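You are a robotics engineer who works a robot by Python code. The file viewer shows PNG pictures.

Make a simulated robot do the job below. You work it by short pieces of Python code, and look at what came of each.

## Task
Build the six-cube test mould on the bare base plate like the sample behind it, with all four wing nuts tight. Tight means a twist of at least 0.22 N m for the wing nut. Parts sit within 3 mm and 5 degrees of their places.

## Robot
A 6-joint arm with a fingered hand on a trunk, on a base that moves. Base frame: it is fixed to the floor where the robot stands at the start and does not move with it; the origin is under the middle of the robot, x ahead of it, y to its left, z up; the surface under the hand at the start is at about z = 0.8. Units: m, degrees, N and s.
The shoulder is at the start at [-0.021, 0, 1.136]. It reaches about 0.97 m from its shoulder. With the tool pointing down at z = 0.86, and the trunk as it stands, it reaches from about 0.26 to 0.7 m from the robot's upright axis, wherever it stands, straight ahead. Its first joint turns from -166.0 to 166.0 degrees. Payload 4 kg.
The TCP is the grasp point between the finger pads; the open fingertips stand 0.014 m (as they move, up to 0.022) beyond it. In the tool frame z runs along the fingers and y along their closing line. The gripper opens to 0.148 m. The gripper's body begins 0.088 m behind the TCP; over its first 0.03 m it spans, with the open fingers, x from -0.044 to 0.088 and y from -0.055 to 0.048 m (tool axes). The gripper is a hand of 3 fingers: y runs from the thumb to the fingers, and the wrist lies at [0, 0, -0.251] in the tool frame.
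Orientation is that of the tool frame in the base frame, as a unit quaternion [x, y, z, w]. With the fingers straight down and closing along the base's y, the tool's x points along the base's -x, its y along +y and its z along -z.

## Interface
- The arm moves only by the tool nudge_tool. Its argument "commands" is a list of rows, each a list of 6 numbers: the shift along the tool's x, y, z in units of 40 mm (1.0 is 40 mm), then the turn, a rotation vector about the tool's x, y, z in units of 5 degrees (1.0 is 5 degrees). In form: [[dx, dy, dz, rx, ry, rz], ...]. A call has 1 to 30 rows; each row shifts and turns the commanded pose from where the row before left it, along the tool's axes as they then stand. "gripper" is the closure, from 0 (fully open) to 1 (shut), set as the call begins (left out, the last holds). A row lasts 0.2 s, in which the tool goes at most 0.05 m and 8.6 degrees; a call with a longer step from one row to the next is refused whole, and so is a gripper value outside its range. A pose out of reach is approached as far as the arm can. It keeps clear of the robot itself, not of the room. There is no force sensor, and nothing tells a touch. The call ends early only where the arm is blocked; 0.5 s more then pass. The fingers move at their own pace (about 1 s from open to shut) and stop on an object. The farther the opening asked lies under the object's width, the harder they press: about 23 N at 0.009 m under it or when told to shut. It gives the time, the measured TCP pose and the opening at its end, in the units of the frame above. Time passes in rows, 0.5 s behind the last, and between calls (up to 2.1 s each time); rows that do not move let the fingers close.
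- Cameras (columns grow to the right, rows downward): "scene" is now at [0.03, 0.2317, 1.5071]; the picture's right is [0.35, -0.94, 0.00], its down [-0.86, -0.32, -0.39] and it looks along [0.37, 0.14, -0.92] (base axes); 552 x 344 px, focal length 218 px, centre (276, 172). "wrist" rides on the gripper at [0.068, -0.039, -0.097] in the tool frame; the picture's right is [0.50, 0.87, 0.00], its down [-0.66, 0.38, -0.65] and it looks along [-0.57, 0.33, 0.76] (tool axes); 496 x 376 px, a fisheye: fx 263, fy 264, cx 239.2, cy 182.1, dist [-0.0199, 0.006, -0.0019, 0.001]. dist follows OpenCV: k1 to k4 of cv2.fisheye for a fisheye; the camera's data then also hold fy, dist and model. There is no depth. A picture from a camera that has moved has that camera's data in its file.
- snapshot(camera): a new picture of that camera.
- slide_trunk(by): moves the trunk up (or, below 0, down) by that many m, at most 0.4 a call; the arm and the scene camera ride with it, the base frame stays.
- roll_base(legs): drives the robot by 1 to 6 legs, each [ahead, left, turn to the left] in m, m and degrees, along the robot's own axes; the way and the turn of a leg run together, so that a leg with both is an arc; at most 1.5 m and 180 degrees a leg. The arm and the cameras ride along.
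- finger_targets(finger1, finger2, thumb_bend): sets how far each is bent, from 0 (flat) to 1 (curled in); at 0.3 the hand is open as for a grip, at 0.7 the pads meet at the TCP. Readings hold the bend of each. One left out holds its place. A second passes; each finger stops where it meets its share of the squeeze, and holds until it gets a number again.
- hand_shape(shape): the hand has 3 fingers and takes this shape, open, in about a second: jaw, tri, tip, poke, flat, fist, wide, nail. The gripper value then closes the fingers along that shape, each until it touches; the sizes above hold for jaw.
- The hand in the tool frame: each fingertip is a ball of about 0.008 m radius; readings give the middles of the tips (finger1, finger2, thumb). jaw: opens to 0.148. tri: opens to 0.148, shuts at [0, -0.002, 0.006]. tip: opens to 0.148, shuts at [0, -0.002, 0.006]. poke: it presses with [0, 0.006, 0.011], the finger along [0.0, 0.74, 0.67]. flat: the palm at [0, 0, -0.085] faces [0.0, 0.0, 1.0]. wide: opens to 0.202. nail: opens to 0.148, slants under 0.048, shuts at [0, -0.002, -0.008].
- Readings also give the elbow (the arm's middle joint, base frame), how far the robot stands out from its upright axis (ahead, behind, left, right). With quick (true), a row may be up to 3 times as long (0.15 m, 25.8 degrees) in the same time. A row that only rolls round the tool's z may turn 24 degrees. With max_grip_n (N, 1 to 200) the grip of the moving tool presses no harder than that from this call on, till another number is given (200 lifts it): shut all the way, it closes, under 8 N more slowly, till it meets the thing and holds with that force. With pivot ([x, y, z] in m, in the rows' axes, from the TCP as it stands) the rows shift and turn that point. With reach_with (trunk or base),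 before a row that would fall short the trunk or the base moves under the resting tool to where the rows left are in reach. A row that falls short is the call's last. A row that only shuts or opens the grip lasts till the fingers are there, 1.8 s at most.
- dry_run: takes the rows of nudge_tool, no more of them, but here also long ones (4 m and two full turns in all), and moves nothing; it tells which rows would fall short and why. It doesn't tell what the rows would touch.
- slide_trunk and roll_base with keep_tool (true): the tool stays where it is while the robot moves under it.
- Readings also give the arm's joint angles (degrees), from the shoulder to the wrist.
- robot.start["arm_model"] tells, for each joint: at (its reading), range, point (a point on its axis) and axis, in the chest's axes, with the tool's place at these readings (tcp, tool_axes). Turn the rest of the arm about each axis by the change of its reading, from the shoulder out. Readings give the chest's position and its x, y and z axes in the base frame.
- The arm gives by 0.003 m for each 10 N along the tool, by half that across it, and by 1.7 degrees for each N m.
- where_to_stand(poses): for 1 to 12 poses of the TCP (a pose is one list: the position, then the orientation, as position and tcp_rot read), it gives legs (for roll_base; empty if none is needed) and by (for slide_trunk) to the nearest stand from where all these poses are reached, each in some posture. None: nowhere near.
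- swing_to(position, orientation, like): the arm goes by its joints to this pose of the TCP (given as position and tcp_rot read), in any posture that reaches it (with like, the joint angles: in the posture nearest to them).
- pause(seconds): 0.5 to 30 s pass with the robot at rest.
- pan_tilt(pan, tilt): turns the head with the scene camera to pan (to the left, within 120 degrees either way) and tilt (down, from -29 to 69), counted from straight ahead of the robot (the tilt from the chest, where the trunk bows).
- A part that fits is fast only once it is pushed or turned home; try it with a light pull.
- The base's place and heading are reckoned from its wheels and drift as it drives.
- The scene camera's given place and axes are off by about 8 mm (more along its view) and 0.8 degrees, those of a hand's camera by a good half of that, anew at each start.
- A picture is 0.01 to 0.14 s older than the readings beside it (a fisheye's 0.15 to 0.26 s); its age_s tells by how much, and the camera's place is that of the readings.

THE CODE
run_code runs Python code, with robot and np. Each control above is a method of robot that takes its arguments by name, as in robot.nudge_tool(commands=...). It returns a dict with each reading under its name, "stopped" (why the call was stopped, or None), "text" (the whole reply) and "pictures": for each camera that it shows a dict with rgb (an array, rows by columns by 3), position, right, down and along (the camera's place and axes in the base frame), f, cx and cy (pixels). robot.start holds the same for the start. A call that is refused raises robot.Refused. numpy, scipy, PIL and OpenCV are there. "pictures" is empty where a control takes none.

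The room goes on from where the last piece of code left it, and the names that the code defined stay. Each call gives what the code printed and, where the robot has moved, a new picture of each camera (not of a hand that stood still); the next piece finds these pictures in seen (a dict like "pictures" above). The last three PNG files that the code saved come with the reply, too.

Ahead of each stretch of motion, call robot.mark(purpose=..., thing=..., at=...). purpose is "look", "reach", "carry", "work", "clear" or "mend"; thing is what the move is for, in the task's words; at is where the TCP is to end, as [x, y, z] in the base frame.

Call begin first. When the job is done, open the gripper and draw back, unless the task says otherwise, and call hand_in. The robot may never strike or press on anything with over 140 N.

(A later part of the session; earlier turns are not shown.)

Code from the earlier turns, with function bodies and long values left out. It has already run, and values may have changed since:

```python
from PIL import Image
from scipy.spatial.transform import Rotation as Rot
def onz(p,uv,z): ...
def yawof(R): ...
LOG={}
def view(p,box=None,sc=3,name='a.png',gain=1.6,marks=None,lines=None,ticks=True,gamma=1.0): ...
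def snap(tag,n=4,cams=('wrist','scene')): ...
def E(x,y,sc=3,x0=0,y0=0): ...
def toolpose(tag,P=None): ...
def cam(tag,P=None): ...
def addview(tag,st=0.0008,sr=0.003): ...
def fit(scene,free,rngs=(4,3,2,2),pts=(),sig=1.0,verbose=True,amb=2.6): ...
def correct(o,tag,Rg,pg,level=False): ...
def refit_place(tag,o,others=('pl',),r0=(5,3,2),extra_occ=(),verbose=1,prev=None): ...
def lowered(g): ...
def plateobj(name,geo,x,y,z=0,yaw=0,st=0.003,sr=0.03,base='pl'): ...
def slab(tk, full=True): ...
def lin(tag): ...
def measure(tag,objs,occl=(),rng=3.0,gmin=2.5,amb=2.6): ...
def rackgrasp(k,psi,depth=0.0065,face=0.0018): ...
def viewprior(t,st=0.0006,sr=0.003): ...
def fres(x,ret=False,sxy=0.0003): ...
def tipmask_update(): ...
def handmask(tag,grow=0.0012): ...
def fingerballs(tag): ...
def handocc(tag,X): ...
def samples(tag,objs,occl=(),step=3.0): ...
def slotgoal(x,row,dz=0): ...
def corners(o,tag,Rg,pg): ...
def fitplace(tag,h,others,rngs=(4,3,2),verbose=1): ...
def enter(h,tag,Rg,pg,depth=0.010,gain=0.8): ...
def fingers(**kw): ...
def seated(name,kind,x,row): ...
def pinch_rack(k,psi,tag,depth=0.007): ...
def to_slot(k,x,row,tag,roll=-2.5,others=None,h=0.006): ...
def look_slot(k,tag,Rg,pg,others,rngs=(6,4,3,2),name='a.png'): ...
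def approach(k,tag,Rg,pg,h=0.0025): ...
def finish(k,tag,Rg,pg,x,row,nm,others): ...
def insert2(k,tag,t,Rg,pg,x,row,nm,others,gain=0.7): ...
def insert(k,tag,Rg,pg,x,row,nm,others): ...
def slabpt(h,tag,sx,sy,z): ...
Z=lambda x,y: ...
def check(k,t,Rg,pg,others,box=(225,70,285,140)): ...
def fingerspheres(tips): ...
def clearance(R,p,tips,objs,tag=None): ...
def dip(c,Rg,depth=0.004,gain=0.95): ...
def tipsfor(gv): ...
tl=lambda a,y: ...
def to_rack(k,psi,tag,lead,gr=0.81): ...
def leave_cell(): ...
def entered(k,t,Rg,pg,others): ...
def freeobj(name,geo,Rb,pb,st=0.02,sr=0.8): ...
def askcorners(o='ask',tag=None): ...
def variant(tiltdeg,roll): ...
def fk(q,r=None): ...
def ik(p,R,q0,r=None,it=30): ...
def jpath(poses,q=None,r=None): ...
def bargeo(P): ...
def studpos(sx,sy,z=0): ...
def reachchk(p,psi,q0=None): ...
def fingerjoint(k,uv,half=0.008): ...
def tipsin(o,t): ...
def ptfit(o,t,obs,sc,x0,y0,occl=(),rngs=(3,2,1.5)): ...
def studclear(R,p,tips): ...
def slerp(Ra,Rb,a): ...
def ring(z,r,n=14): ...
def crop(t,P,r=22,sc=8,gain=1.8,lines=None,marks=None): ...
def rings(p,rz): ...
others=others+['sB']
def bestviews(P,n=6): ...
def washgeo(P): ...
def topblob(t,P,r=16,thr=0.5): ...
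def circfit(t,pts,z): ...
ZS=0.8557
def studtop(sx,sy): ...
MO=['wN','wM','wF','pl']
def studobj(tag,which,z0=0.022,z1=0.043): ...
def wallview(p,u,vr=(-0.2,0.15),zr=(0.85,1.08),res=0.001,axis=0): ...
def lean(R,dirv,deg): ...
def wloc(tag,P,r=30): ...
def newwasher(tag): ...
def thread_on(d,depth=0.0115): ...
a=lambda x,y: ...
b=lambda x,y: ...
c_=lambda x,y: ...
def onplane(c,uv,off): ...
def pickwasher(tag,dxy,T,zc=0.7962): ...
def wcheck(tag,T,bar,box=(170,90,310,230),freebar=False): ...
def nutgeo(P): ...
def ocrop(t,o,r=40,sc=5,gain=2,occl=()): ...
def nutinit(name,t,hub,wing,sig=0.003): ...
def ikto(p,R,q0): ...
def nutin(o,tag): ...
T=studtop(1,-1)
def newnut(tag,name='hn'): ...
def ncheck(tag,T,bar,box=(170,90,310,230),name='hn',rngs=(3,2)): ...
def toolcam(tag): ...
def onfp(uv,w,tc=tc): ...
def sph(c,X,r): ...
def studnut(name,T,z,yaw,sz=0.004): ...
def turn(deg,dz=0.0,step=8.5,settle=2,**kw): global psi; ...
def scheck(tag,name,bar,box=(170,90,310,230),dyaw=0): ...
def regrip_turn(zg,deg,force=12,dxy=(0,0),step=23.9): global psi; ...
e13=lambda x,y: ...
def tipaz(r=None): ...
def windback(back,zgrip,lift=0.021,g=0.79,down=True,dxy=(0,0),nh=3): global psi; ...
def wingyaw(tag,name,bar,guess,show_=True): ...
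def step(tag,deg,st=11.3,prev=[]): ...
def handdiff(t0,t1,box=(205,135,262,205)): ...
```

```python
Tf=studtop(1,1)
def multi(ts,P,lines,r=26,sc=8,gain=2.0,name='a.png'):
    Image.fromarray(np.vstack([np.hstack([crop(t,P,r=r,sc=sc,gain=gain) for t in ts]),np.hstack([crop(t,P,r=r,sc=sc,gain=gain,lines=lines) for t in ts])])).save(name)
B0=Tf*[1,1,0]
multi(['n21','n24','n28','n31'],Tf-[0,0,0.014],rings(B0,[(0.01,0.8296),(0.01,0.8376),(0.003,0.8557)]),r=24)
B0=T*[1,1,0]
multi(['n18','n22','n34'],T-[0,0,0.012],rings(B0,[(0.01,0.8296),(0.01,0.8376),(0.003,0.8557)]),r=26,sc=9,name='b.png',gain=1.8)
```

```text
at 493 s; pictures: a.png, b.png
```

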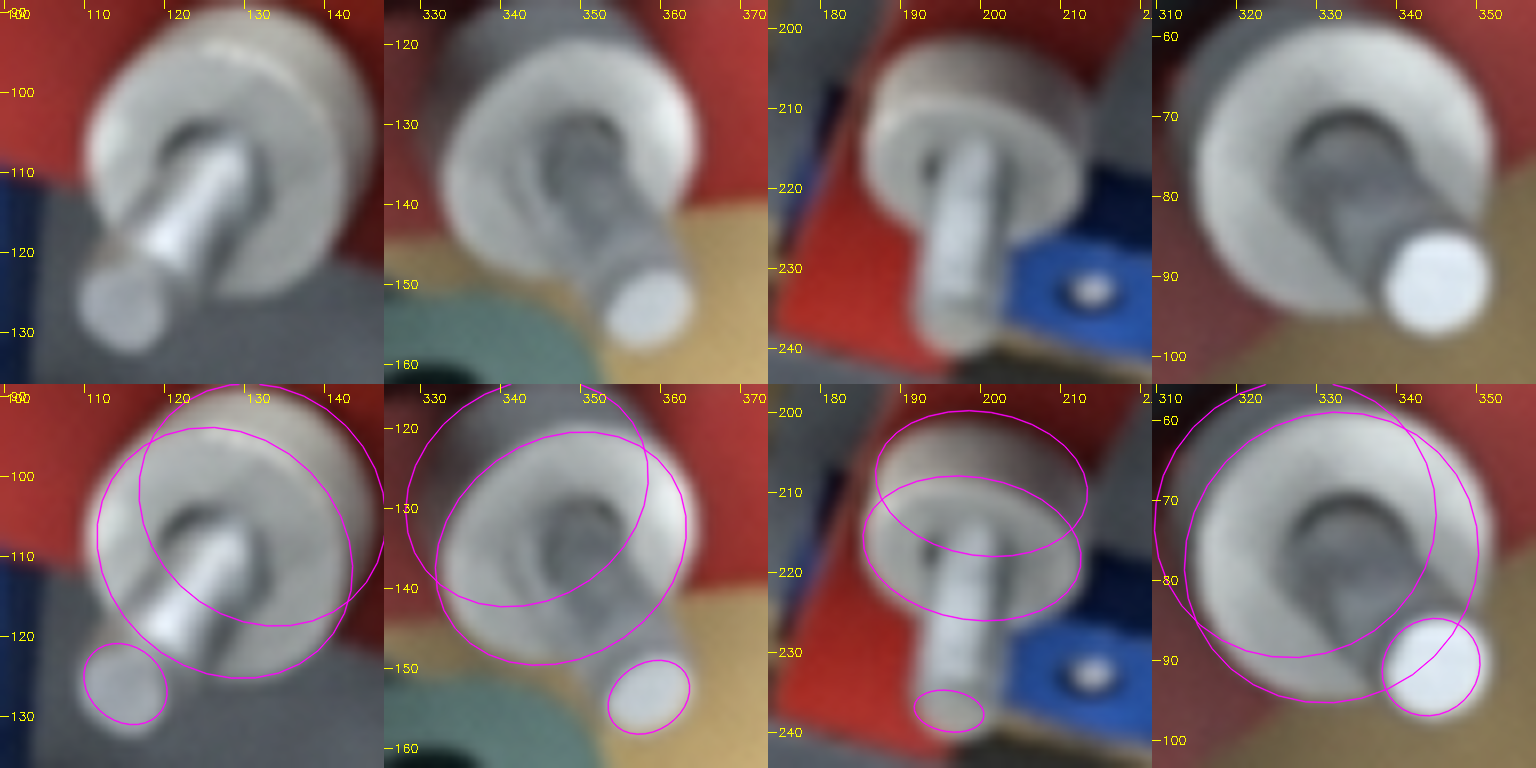

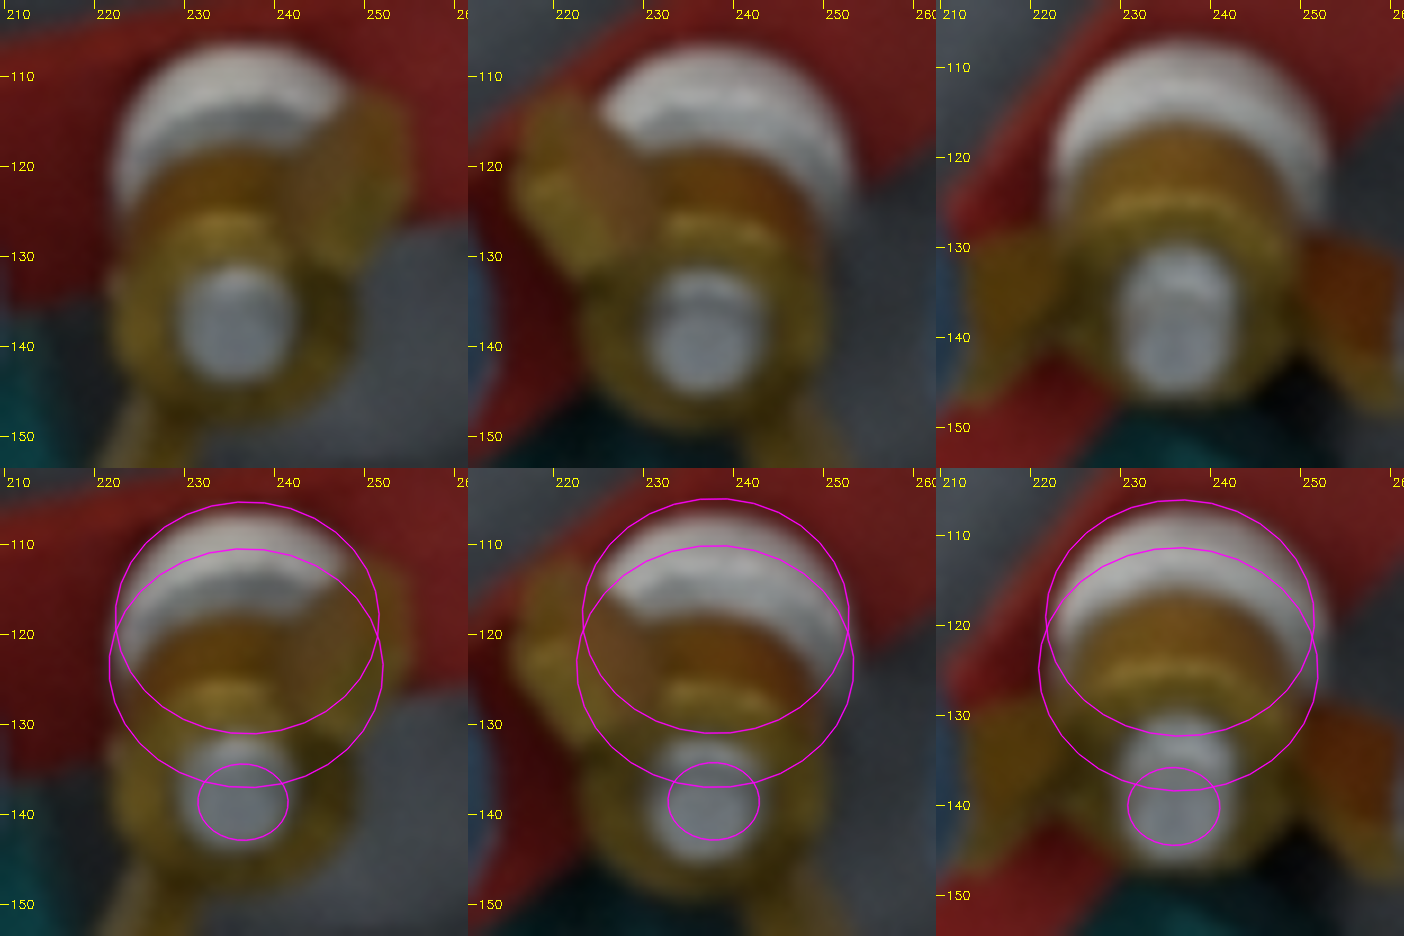

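```python
rows=[]
for t,r_,sc in(('n34',24,10),('n31',30,8)):
    ims=[crop(t,T-[0,0,0.012],r=r_,sc=sc,gain=2.0)]
    for dz in(-0.0145,-0.017):
        z=ZS+dz; ims.append(crop(t,T-[0,0,0.012],r=r_,sc=sc,gain=2.0,lines=rings(B0,[(0.008,z),(0.008,z+0.0098),(0.0042,z+0.0098),(0.003,ZS),(0.01,0.8383)])))
    rows.append(np.hstack(ims))
Image.fromarray(np.vstack(rows)).save('a.png')
im=LOG['n34']['wrist']['rgb']
for y in range(104,150): print(y,im[y,235:239].mean(0).round(0))
```

```text
104 [55. 16. 15.]
105 [51. 15. 14.]
106 [50. 20. 19.]
107 [58. 37. 36.]
108 [70. 58. 57.]
109 [78. 73. 72.]
110 [82. 80. 78.]
111 [86. 85. 83.]
112 [92. 92. 91.]
113 [90. 91. 90.]
114 [82. 82. 81.]
115 [75. 73. 69.]
116 [66. 59. 49.]
117 [59. 47. 30.]
118 [59. 43. 20.]
119 [60. 42. 16.]
120 [60. 42. 15.]
121 [59. 41. 14.]
122 [59. 41. 13.]
123 [60. 43. 14.]
124 [65. 50. 20.]
125 [66. 54. 23.]
126 [56. 45. 16.]
127 [49. 40. 13.]
128 [49. 41. 18.]
129 [49. 44. 27.]
130 [55. 53. 43.]
131 [63. 64. 61.]
132 [68. 71. 71.]
133 [73. 76. 78.]
134 [74. 78. 78.]
135 [67. 70. 70.]
136 [62. 65. 64.]
137 [62. 64. 64.]
138 [60. 63. 64.]
139 [60. 63. 65.]
140 [61. 65. 67.]
141 [61. 65. 68.]
142 [61. 64. 68.]
143 [61. 65. 68.]
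144 [62. 65. 67.]
145 [59. 61. 60.]
146 [47. 48. 44.]
147 [31. 31. 25.]
148 [17. 20. 15.]
149 [ 9. 15. 14.]
at 493 s; pictures: a.png
```

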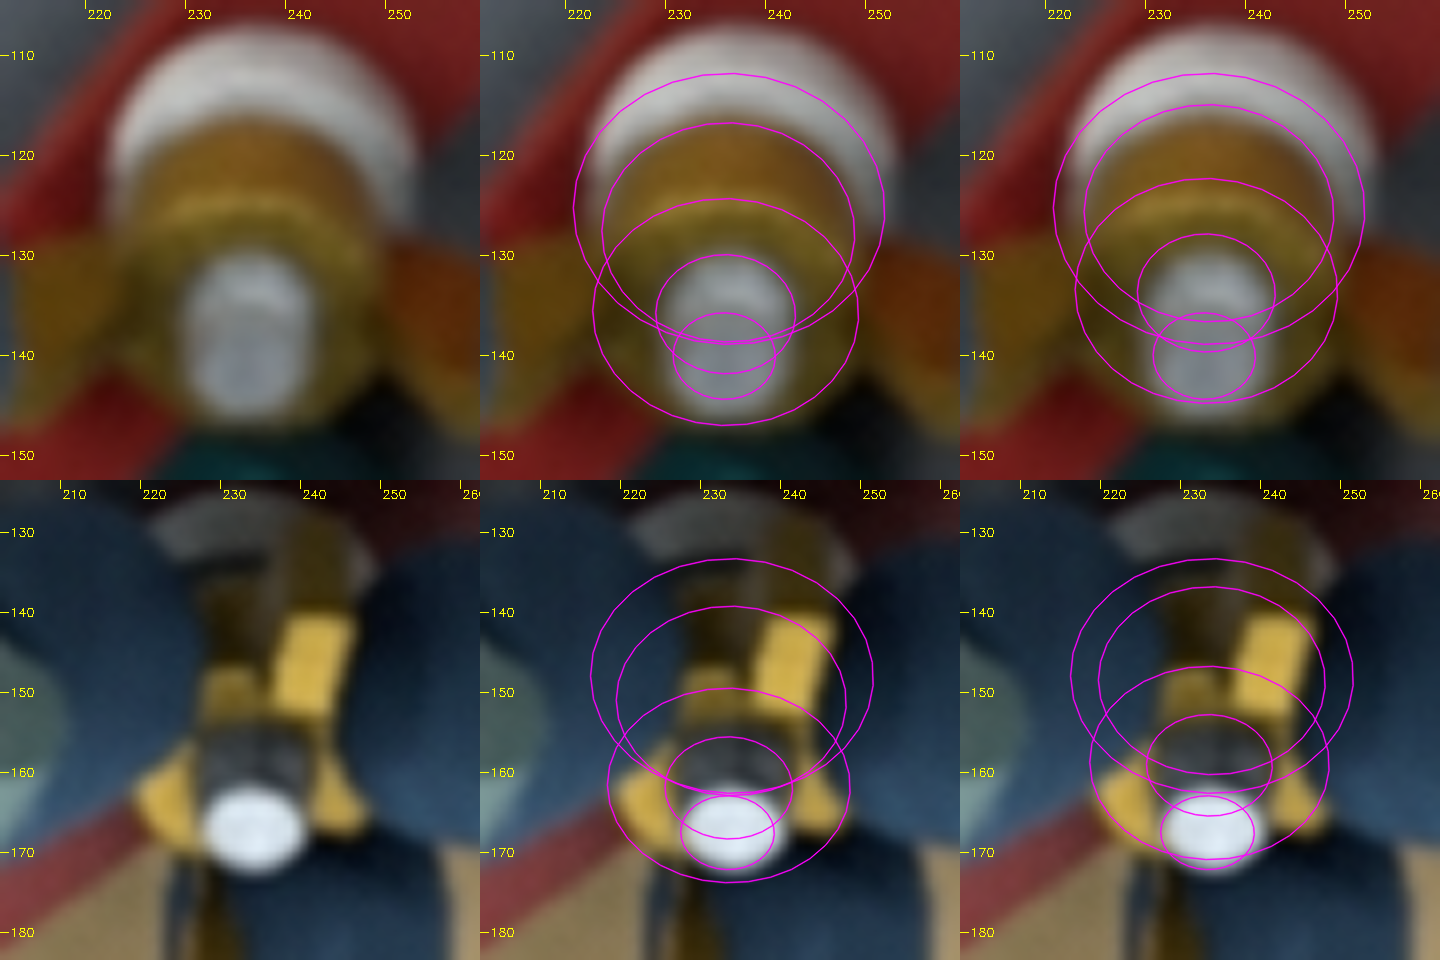

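```python
regrip_turn(0.8515,130,force=13,step=22); print(tipaz()); snap('n35')
view(cam('n35'),box=(190,115,290,215),sc=6,gain=2.2)
```

```text
t=494.5 stop=None p=[0.5938 0.031  0.8539] yaw=5.92 err_mm=[-1.4  1.5  2.4] err_deg=[0.   0.   0.42] open=0.0302 bend=[0.62, 0.62, 0.62] j=[37.6, 32.7, 0.0, 118.6, 10.4, 23.6, -123.4]
t=497.5 stop=None p=[0.5967 0.028  0.8541] yaw=-124.39 err_mm=[ 1.5 -1.5  2.6] err_deg=[0.11 0.04 0.11] open=0.0106 bend=[0.68, 0.67, 0.68] j=[37.8, 32.9, 0.0, 118.3, 10.6, 23.7, 6.6]
[[0.0106, 0.0055, 0.004], [-0.0109, 0.0089, 0.0054], [-0.0007, -0.0128, 0.0055]]
('r', array([11.9, 14.1, 12.8]), 'lat', array([-0.5, -2.3, -0.7]), 'z', array([4. , 5.4, 5.5]))
at 498 s; pictures: scene, wrist, a.png
```

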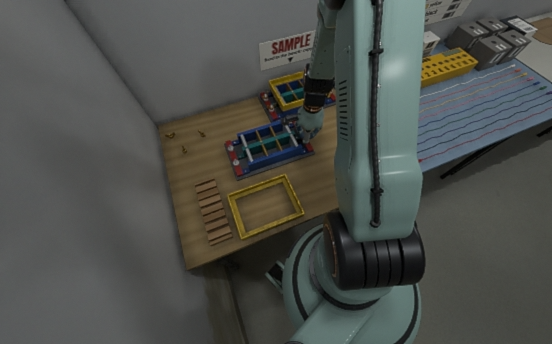

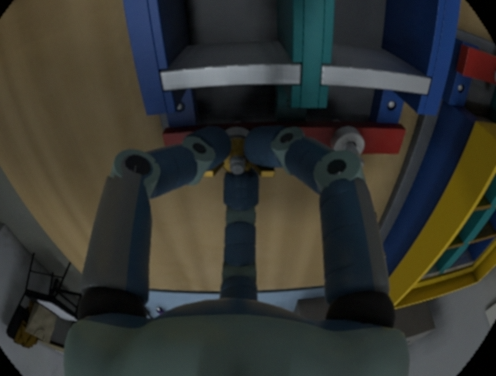

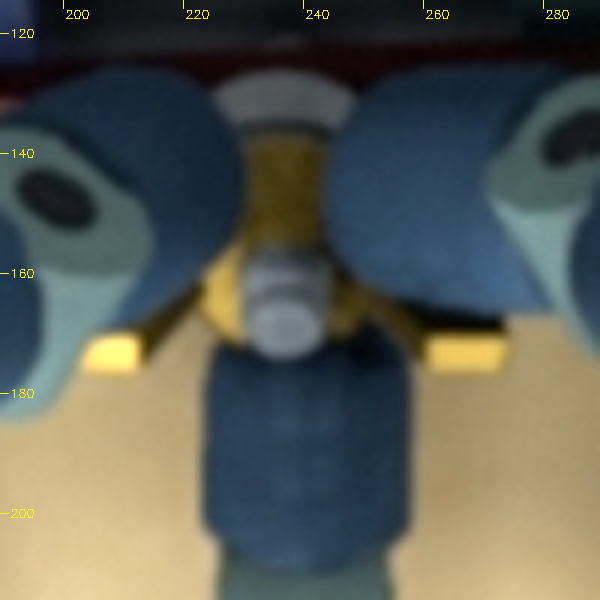

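```python
step('n36',42,st=10.5,prev=['n35'])
```

```text
t=498.8 stop=None p=[0.5975 0.0275 0.8527] yaw=-166.62 err_mm=[ 2.2 -2.   1.2] err_deg=[ 0.   -0.23 -0.12] open=0.0106 bend=[0.68, 0.67, 0.68] j=[37.9, 32.9, 0.0, 118.3, 10.9, 23.4, 48.3]
[[0.0106, 0.0055, 0.004], [-0.0124, 0.008, 0.0055], [-0.0007, -0.0128, 0.0055]]
('r', array([11.9, 14.8, 12.8]), 'lat', array([-0.5, -0.7, -0.7]), 'z', array([4. , 5.5, 5.5]))
at 499 s; pictures: scene, wrist, a.png
```

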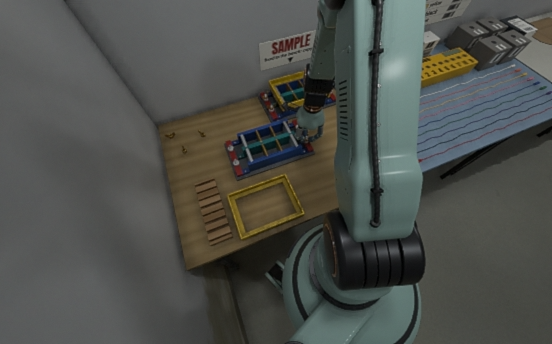

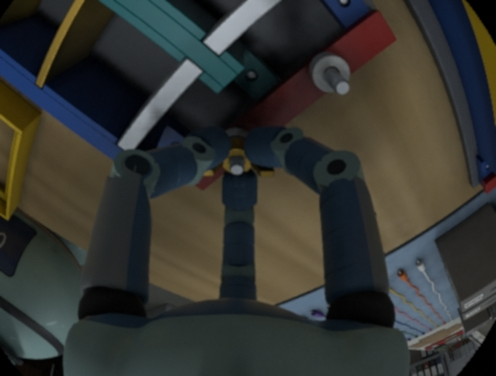

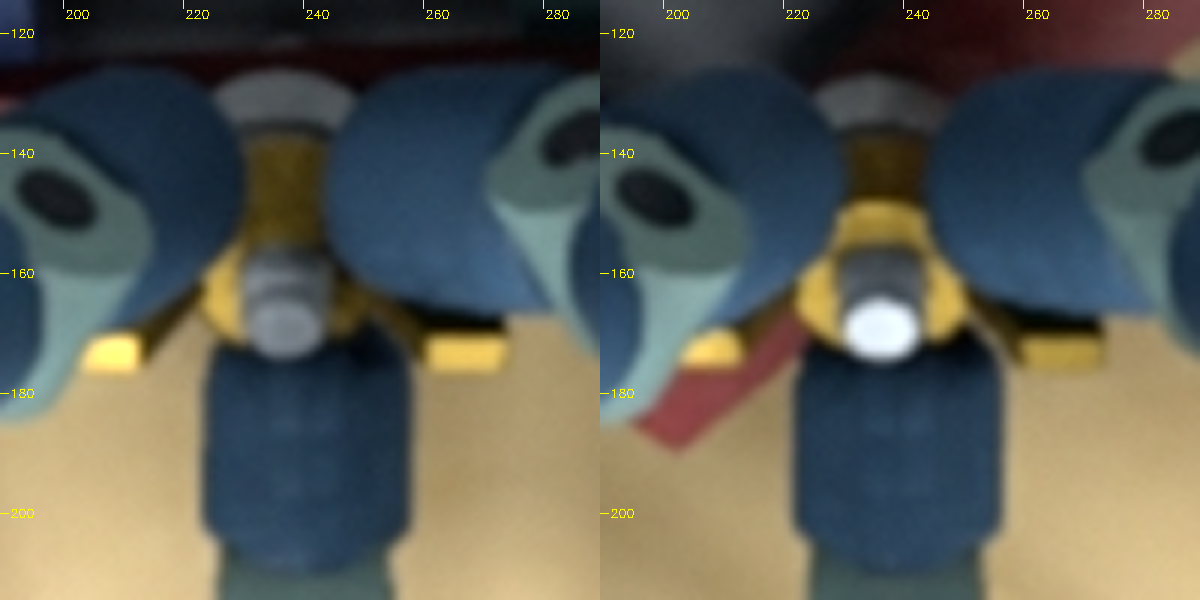

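```python
step('n37',42,st=10.5,prev=['n36'])
```

```text
t=500.2 stop=None p=[0.5973 0.0275 0.8534] yaw=151.29 err_mm=[ 2.  -2.   1.9] err_deg=[ 0.11 -0.04 -0.21] open=0.0100 bend=[0.68, 0.67, 0.68] j=[37.9, 32.9, 0.0, 118.1, 10.7, 23.9, 90.6]
[[0.0106, 0.0055, 0.004], [-0.0116, 0.007, 0.0064], [-0.0007, -0.0128, 0.0055]]
('r', array([11.9, 13.5, 12.8]), 'lat', array([-0.5, -0.3, -0.7]), 'z', array([4. , 6.4, 5.5]))
at 500 s; pictures: scene, wrist, a.png
```

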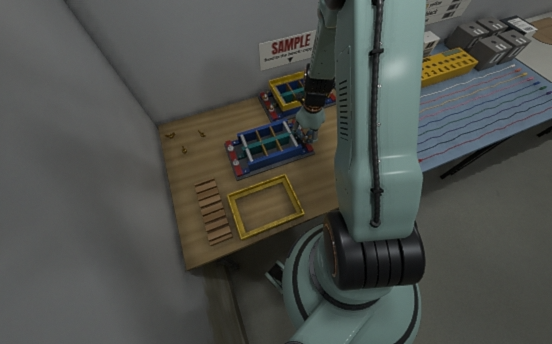

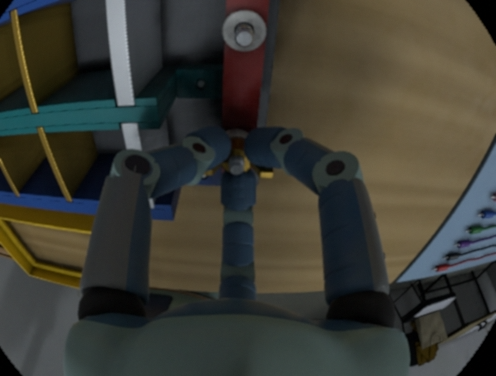

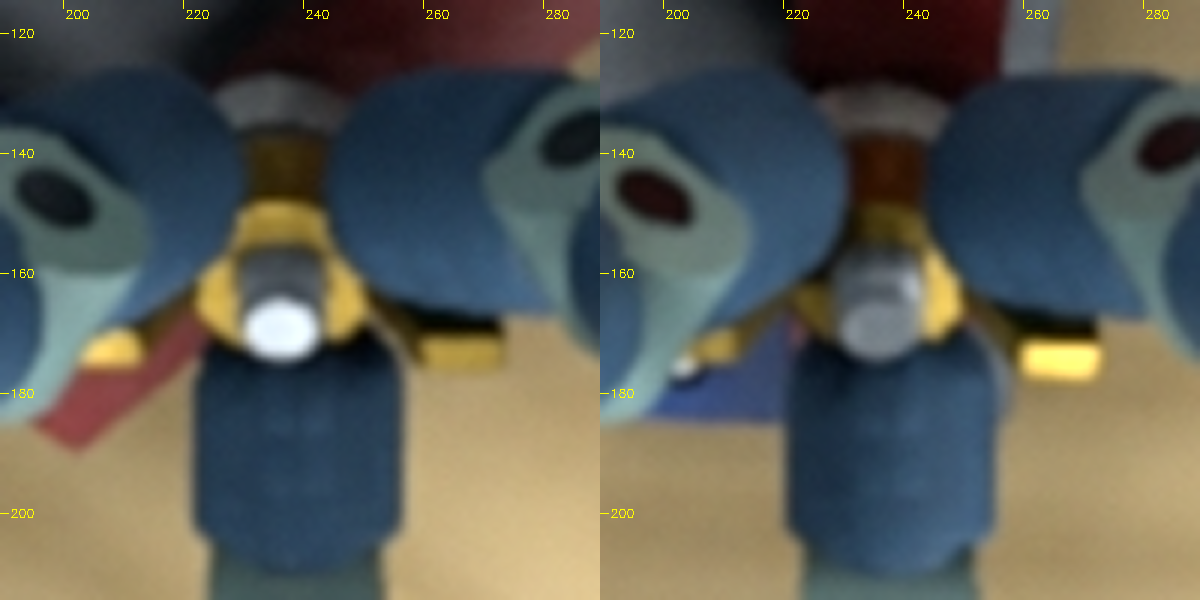

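```python
step('n38',42,st=10.5,prev=['n37'])
```

```text
t=501.4 stop=None p=[0.5962 0.0268 0.8532] yaw=109.38 err_mm=[ 1.  -2.7  1.7] err_deg=[-0.16 -0.01 -0.12] open=0.0103 bend=[0.68, 0.67, 0.68] j=[37.9, 32.9, 0.0, 118.3, 10.5, 23.6, 132.6]
[[0.0106, 0.0055, 0.004], [-0.0116, 0.007, 0.0064], [-0.0007, -0.0128, 0.0055]]
('r', array([11.9, 13.5, 12.8]), 'lat', array([-0.5, -0.3, -0.7]), 'z', array([4. , 6.4, 5.5]))
at 501 s; pictures: scene, wrist, a.png
```

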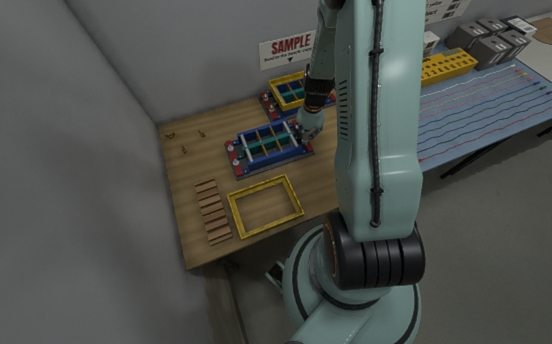

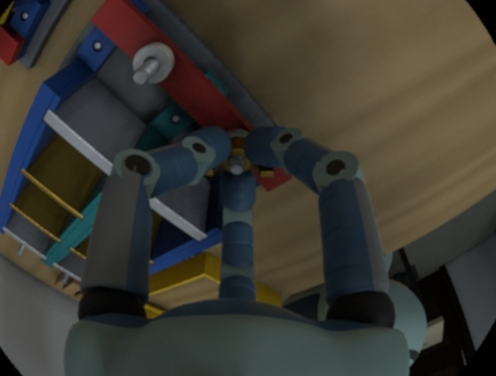

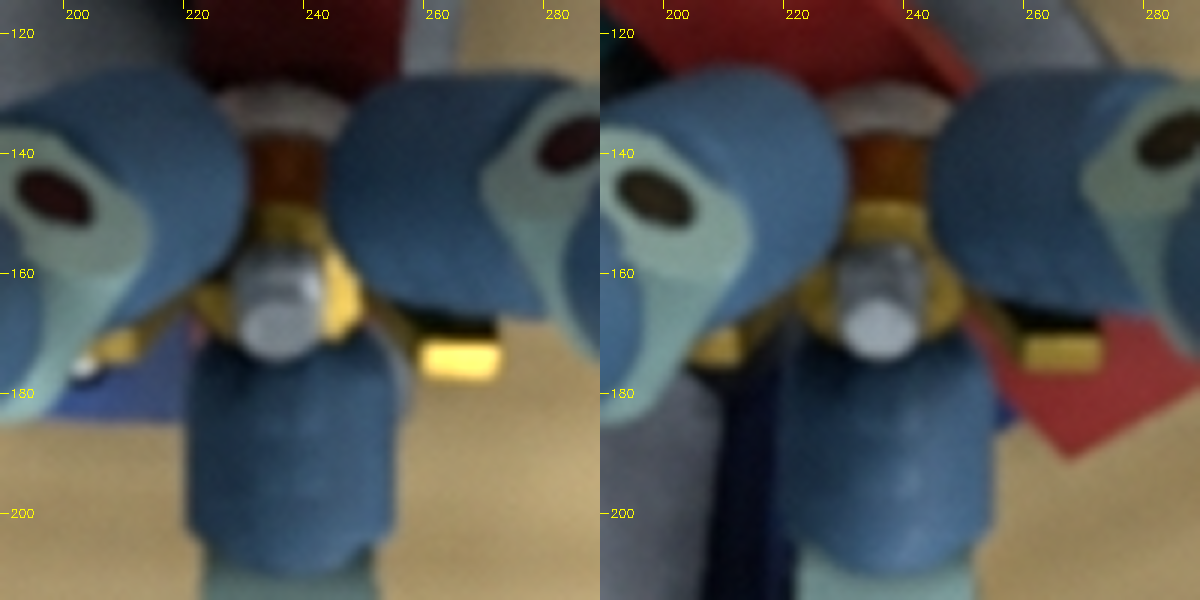

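```python
windback(300,0.8512,nh=2)
regrip_turn(0.8512,30,force=13,step=10); print(tipaz()); snap('n39')
Image.fromarray(np.hstack([view(cam(t),box=(190,115,290,215),sc=6,gain=2.2,name=None) for t in ['n21','n39']])).save('a.png')
```

```text
t=506.7 stop=None p=[0.5966 0.0275 0.8538] yaw=49.69 err_mm=[ 1.4 -2.   2.6] err_deg=[-0.04  0.11  0.19] open=0.0323 bend=[0.62, 0.62, 0.61] j=[37.9, 32.9, 0.0, 118.2, 10.7, 23.9, -167.9]
[[0.02, 0.0121, 0.0058], [-0.0198, 0.0114, 0.0055], [0.0002, -0.025, 0.0063]]
t=509.2 stop=None p=[0.595  0.029  0.8528] yaw=19.78 err_mm=[-0.2 -0.5  1.6] err_deg=[ 0.12 -0.11  0.28] open=0.0123 bend=[0.68, 0.68, 0.66] j=[37.9, 32.9, 0.0, 118.5, 10.8, 23.4, -138.0]
[[0.0106, 0.0067, 0.0062], [-0.0103, 0.0094, 0.0048], [-0.0009, -0.0147, 0.0051]]
('r', array([12.5, 13.9, 14.7]), 'lat', array([ 0.5, -3. , -0.9]), 'z', array([6.2, 4.8, 5.1]))
at 509 s; pictures: scene, wrist, a.png
```

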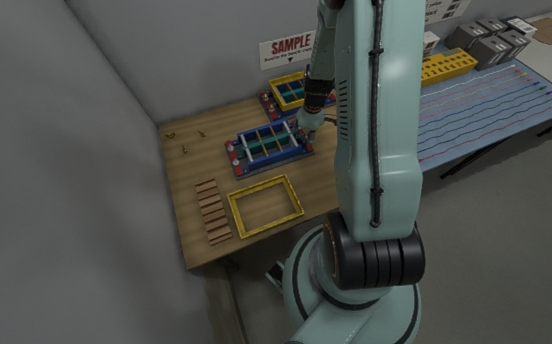

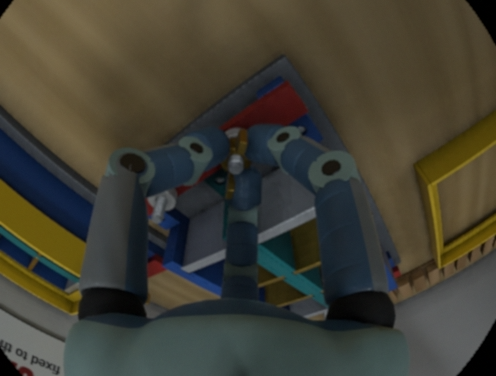

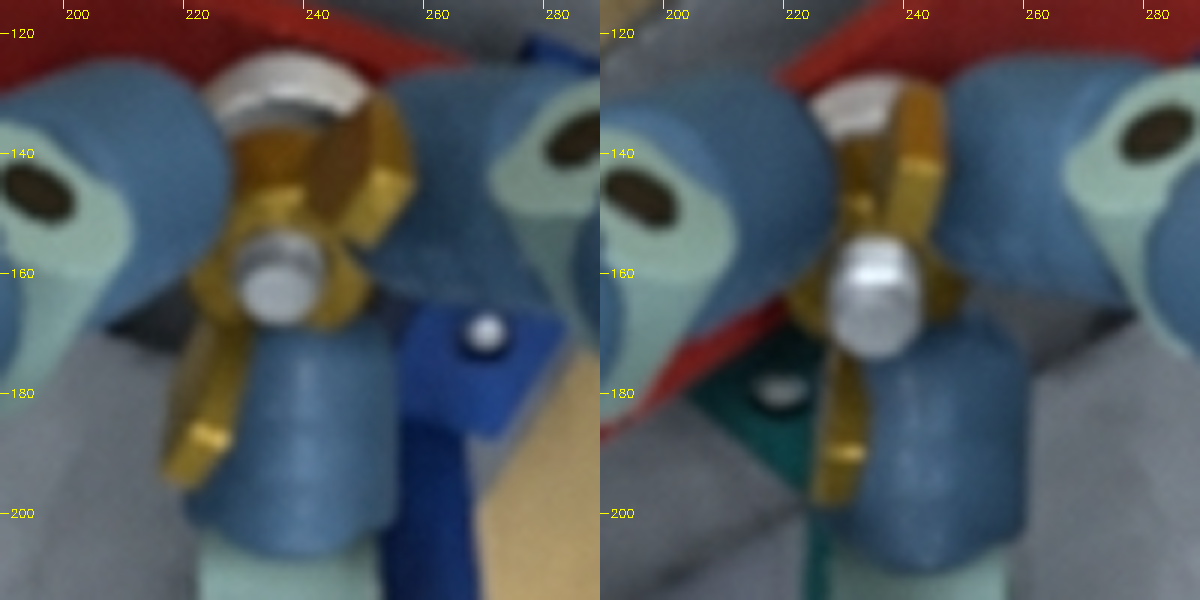

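```python
def wingpix(tag,near,far,Tz=ZS-0.0173+0.02):
    c=cam(tag); a=onz(c,np.array(near,float),Tz); b=onz(c,np.array(far,float),Tz); d=a-b
    return np.degrees(np.arctan2(d[1],d[0]))%180, np.linalg.norm(d)*500
addview('n39',st=0.001,sr=0.008); fit({'n39':(MO+['sA'],others)},['n39_'],verbose=True)
print(wingpix('n39',E(918-600,203,6,190,115),E(838-600,480,6,190,115)))
step('n40',12,st=6,prev=['n39'])
addview('n40',st=0.001,sr=0.008); fit({'n40':(MO+['sA'],others)},['n40_'],verbose=True)
def twist(t): return round(((yawof(Rot.from_matrix(toolpose(t)[0]))-yawof(LOG[t]['cR']))+180)%360-180,2), ((toolpose(t)[1]-LOG[t]['cp'])*1000).round(1)
print(twist('n39'),twist('n40'))
```

```text
n39/wN n=77 mad=0.64; n39/wM n=80 mad=0.20; n39/wF n=106 mad=0.17; n39/pl n=213 mad=0.32; n39/sA n=84 mad=0.47; 
n39_tx=-0.04(0.23), n39_ty=0.03(0.11), n39_tz=-0.72(0.31), n39_rx=0.11(0.15), n39_ry=-0.02(0.13), n39_rz=0.00(0.07)
(np.float64(36.87418271668807), np.float64(15.467861307530947))
t=510.2 stop=None p=[0.5959 0.0306 0.8526] yaw=7.65 err_mm=[0.7 1.1 1.4] err_deg=[0.12 0.11 0.15] open=0.0129 bend=[0.69, 0.68, 0.65] j=[37.7, 32.9, 0.0, 118.4, 10.6, 23.7, -125.7]
[[0.0078, 0.0084, 0.0059], [-0.0102, 0.0077, 0.0052], [0.0006, -0.0152, 0.0055]]
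('r', array([11.5, 12.8, 15.2]), 'lat', array([ 3.4, -1.6,  0.6]), 'z', array([5.9, 5.2, 5.5]))
n40/wN n=207 mad=0.20; n40/wM n=65 mad=0.16; n40/wF n=112 mad=0.24; n40/pl n=235 mad=0.56; n40/sA n=112 mad=0.42; 
n40_tx=0.93(0.17), n40_ty=0.08(0.11), n40_tz=0.03(0.28), n40_rx=0.00(0.13), n40_ry=0.06(0.12), n40_rz=-0.12(0.07)
(np.float64(0.27), array([-0. , -0.1,  1.2])) (np.float64(0.16), array([0.3, 0.9, 1.6]))
at 510 s; pictures: scene, wrist, a.png
```

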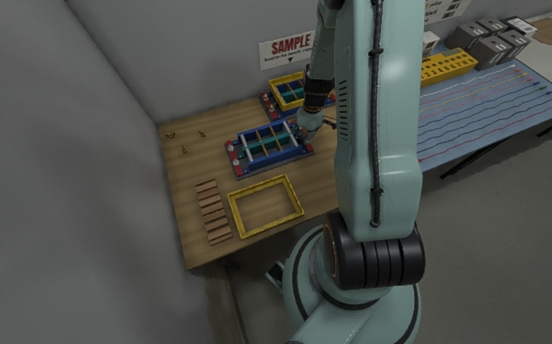

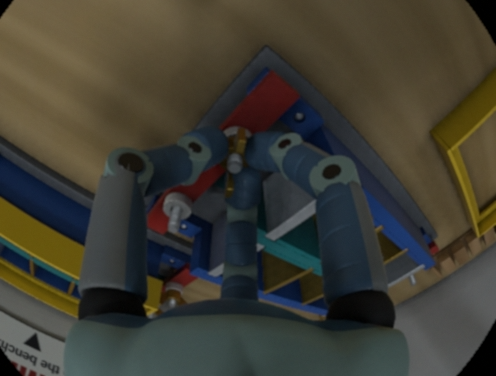

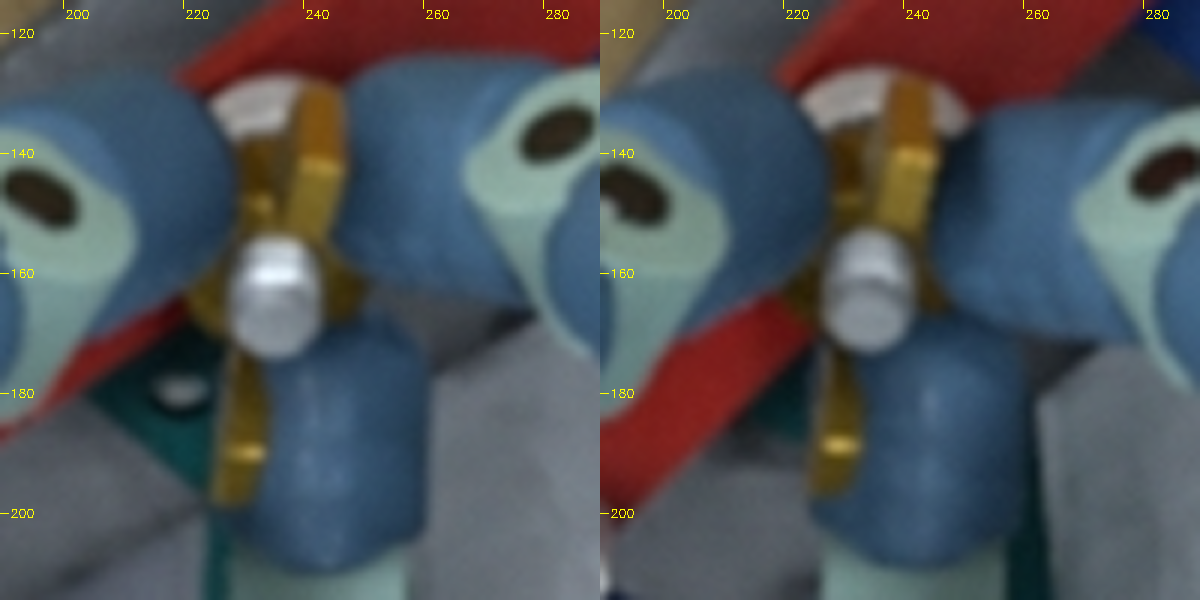

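```python
step('n41',25,st=8.4,prev=['n40'])
addview('n41',st=0.001,sr=0.008); fit({'n41':(MO+['sA'],others)},['n41_'],verbose=0); print(twist('n41'))
```

```text
t=511.7 stop=None p=[0.5957 0.0307 0.8531] yaw=-16.96 err_mm=[0.5 1.2 1.9] err_deg=[0.03 0.11 0.54] open=0.0124 bend=[0.68, 0.68, 0.65] j=[37.7, 32.9, 0.0, 118.3, 10.8, 23.7, -101.0]
[[0.0089, 0.0062, 0.0071], [-0.0085, 0.0082, 0.0049], [0.0006, -0.0152, 0.0055]]
('r', array([10.8, 11.8, 15.2]), 'lat', array([ 0.9, -2.9,  0.6]), 'z', array([7.1, 4.9, 5.5]))
(np.float64(0.48), array([1.4, 1.8, 1.3]))
at 512 s; pictures: scene, wrist, a.png
```

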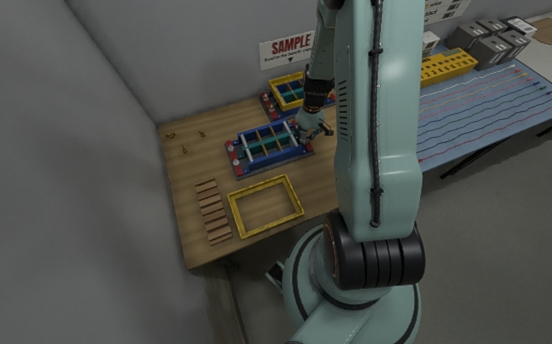

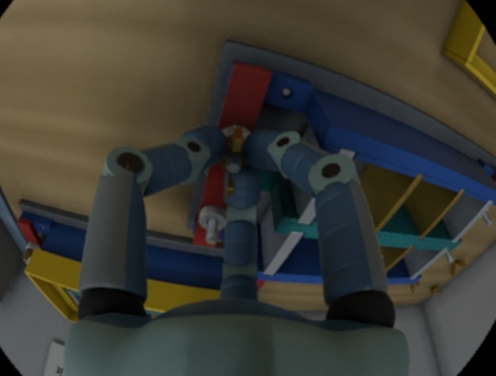

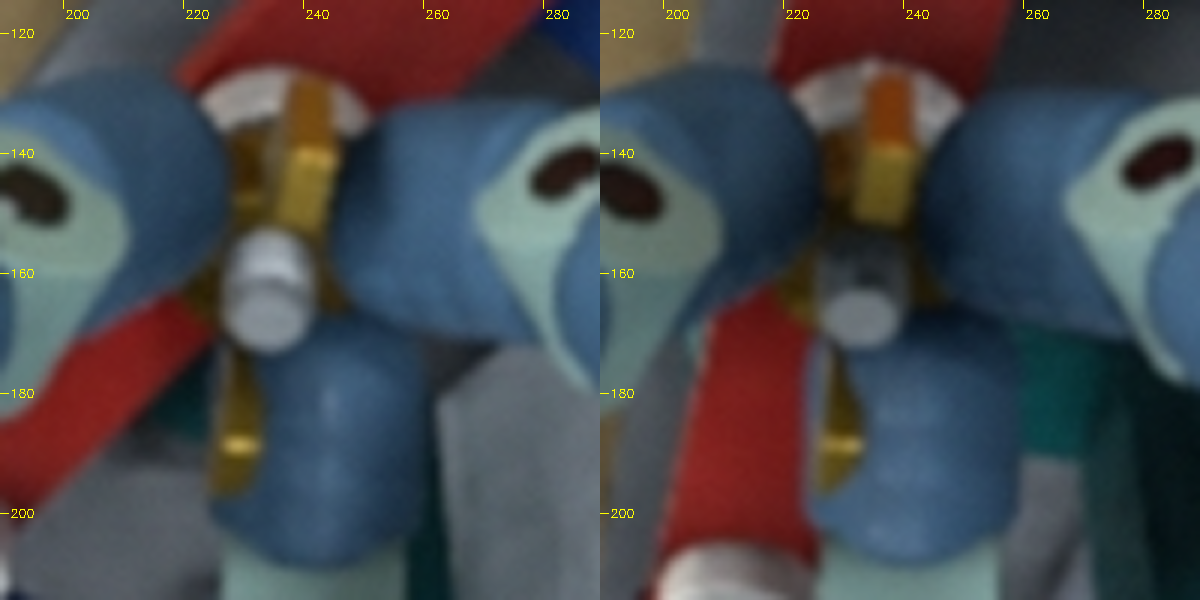

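```python
def step2(tag,deg,prev,bar='sA',st=6):
    step(tag,deg,st=st,prev=[prev])
    addview(tag,st=0.001,sr=0.008); fit({tag:(MO+[bar],others)},[tag+'_'],verbose=0); print('twist',twist(tag))
step2('n42',12,'n41')
```

```text
t=513.0 stop=None p=[0.596  0.0311 0.8531] yaw=-28.82 err_mm=[0.7 1.6 1.9] err_deg=[0.15 0.07 0.68] open=0.0125 bend=[0.69, 0.69, 0.65] j=[37.7, 32.9, 0.0, 118.2, 10.9, 23.9, -89.3]
[[0.0083, 0.0055, 0.0058], [-0.0085, 0.0082, 0.0049], [-0.0003, -0.0152, 0.0057]]
('r', array([10. , 11.8, 15.2]), 'lat', array([ 0.6, -2.9, -0.3]), 'z', array([5.8, 4.9, 5.7]))
twist (np.float64(0.61), array([1.4, 1.9, 1.6]))
at 513 s; pictures: scene, wrist, a.png
```

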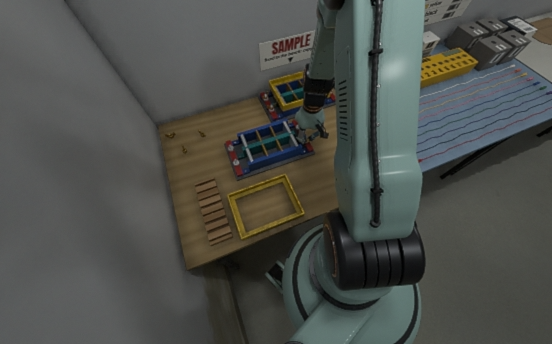

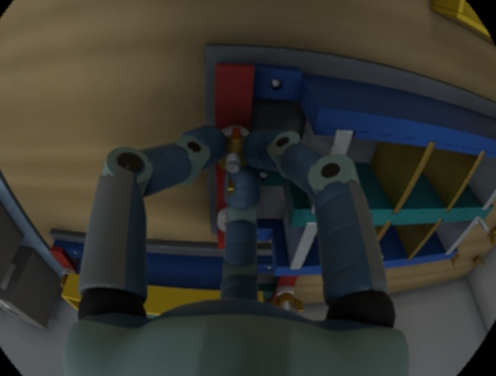

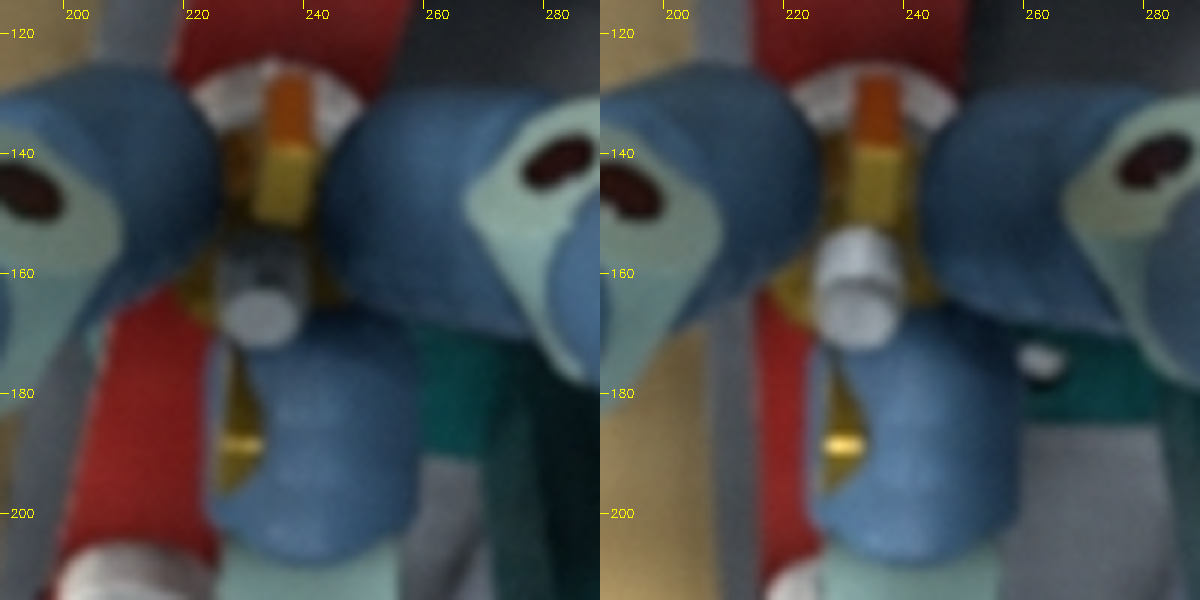

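```python
step2('n43',12,'n42')
```

```text
t=514.3 stop=None p=[0.5962 0.0319 0.8536] yaw=-40.76 err_mm=[1.  2.4 2.4] err_deg=[0.21 0.15 0.74] open=0.0124 bend=[0.68, 0.69, 0.65] j=[37.7, 33.0, 0.0, 118.1, 10.7, 24.0, -77.2]
[[0.0083, 0.0055, 0.0058], [-0.0085, 0.0089, 0.0043], [0.0006, -0.0148, 0.0044]]
('r', array([10. , 12.3, 14.8]), 'lat', array([ 0.6, -3.5,  0.6]), 'z', array([5.8, 4.3, 4.4]))
twist (np.float64(0.75), array([1.9, 1.6, 1.6]))
at 514 s; pictures: scene, wrist, a.png
```

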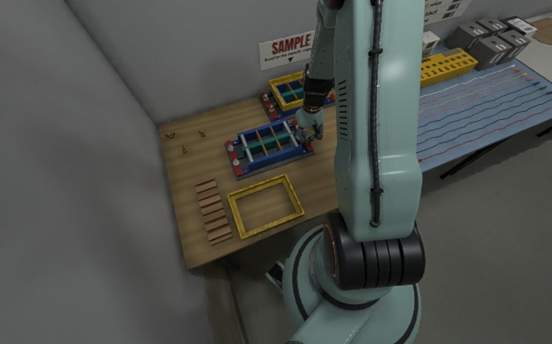

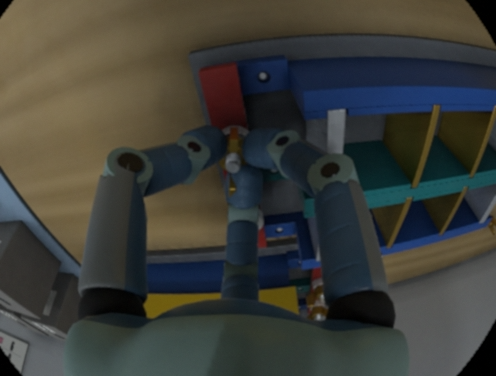

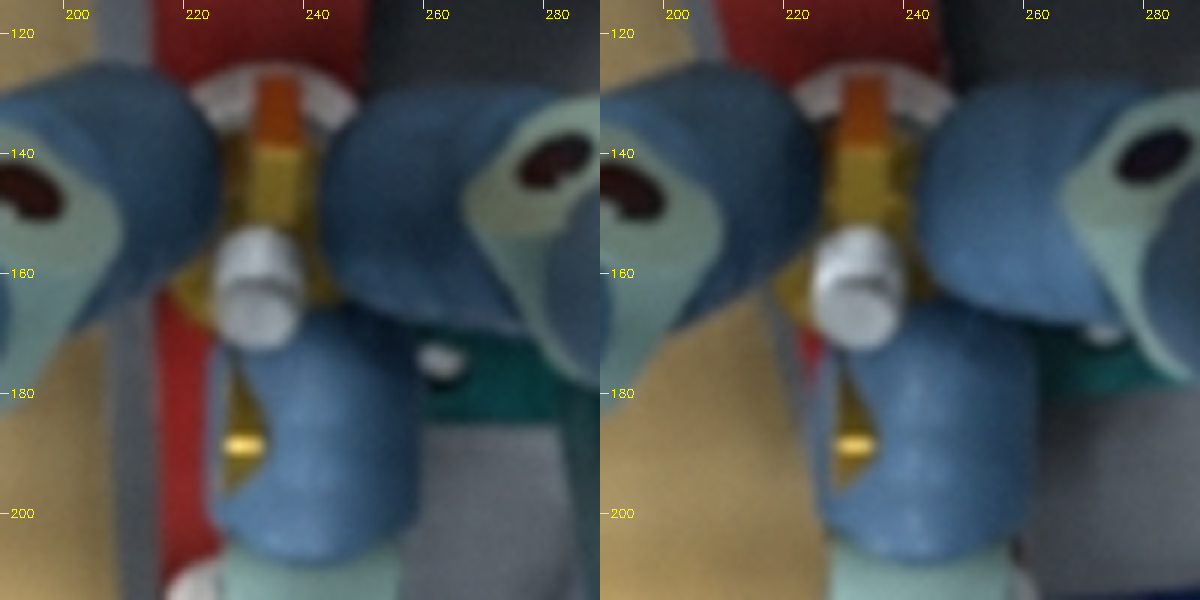

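```python
step2('n44',12,'n43')
```

```text
t=515.6 stop=None p=[0.5967 0.0316 0.8539] yaw=-53.02 err_mm=[1.4 2.  2.7] err_deg=[-0.12 -0.19  0.48] open=0.0124 bend=[0.68, 0.7, 0.65] j=[37.5, 32.9, 0.0, 118.3, 10.3, 23.5, -64.4]
[[0.0097, 0.0061, 0.0062], [-0.0056, 0.008, 0.0038], [0.0006, -0.0148, 0.0044]]
('r', array([11.5,  9.8, 14.8]), 'lat', array([ 0.4, -4.1,  0.6]), 'z', array([6.2, 3.8, 4.4]))
twist (np.float64(0.51), array([2.3, 1.3, 2. ]))
at 516 s; pictures: scene, wrist, a.png
```

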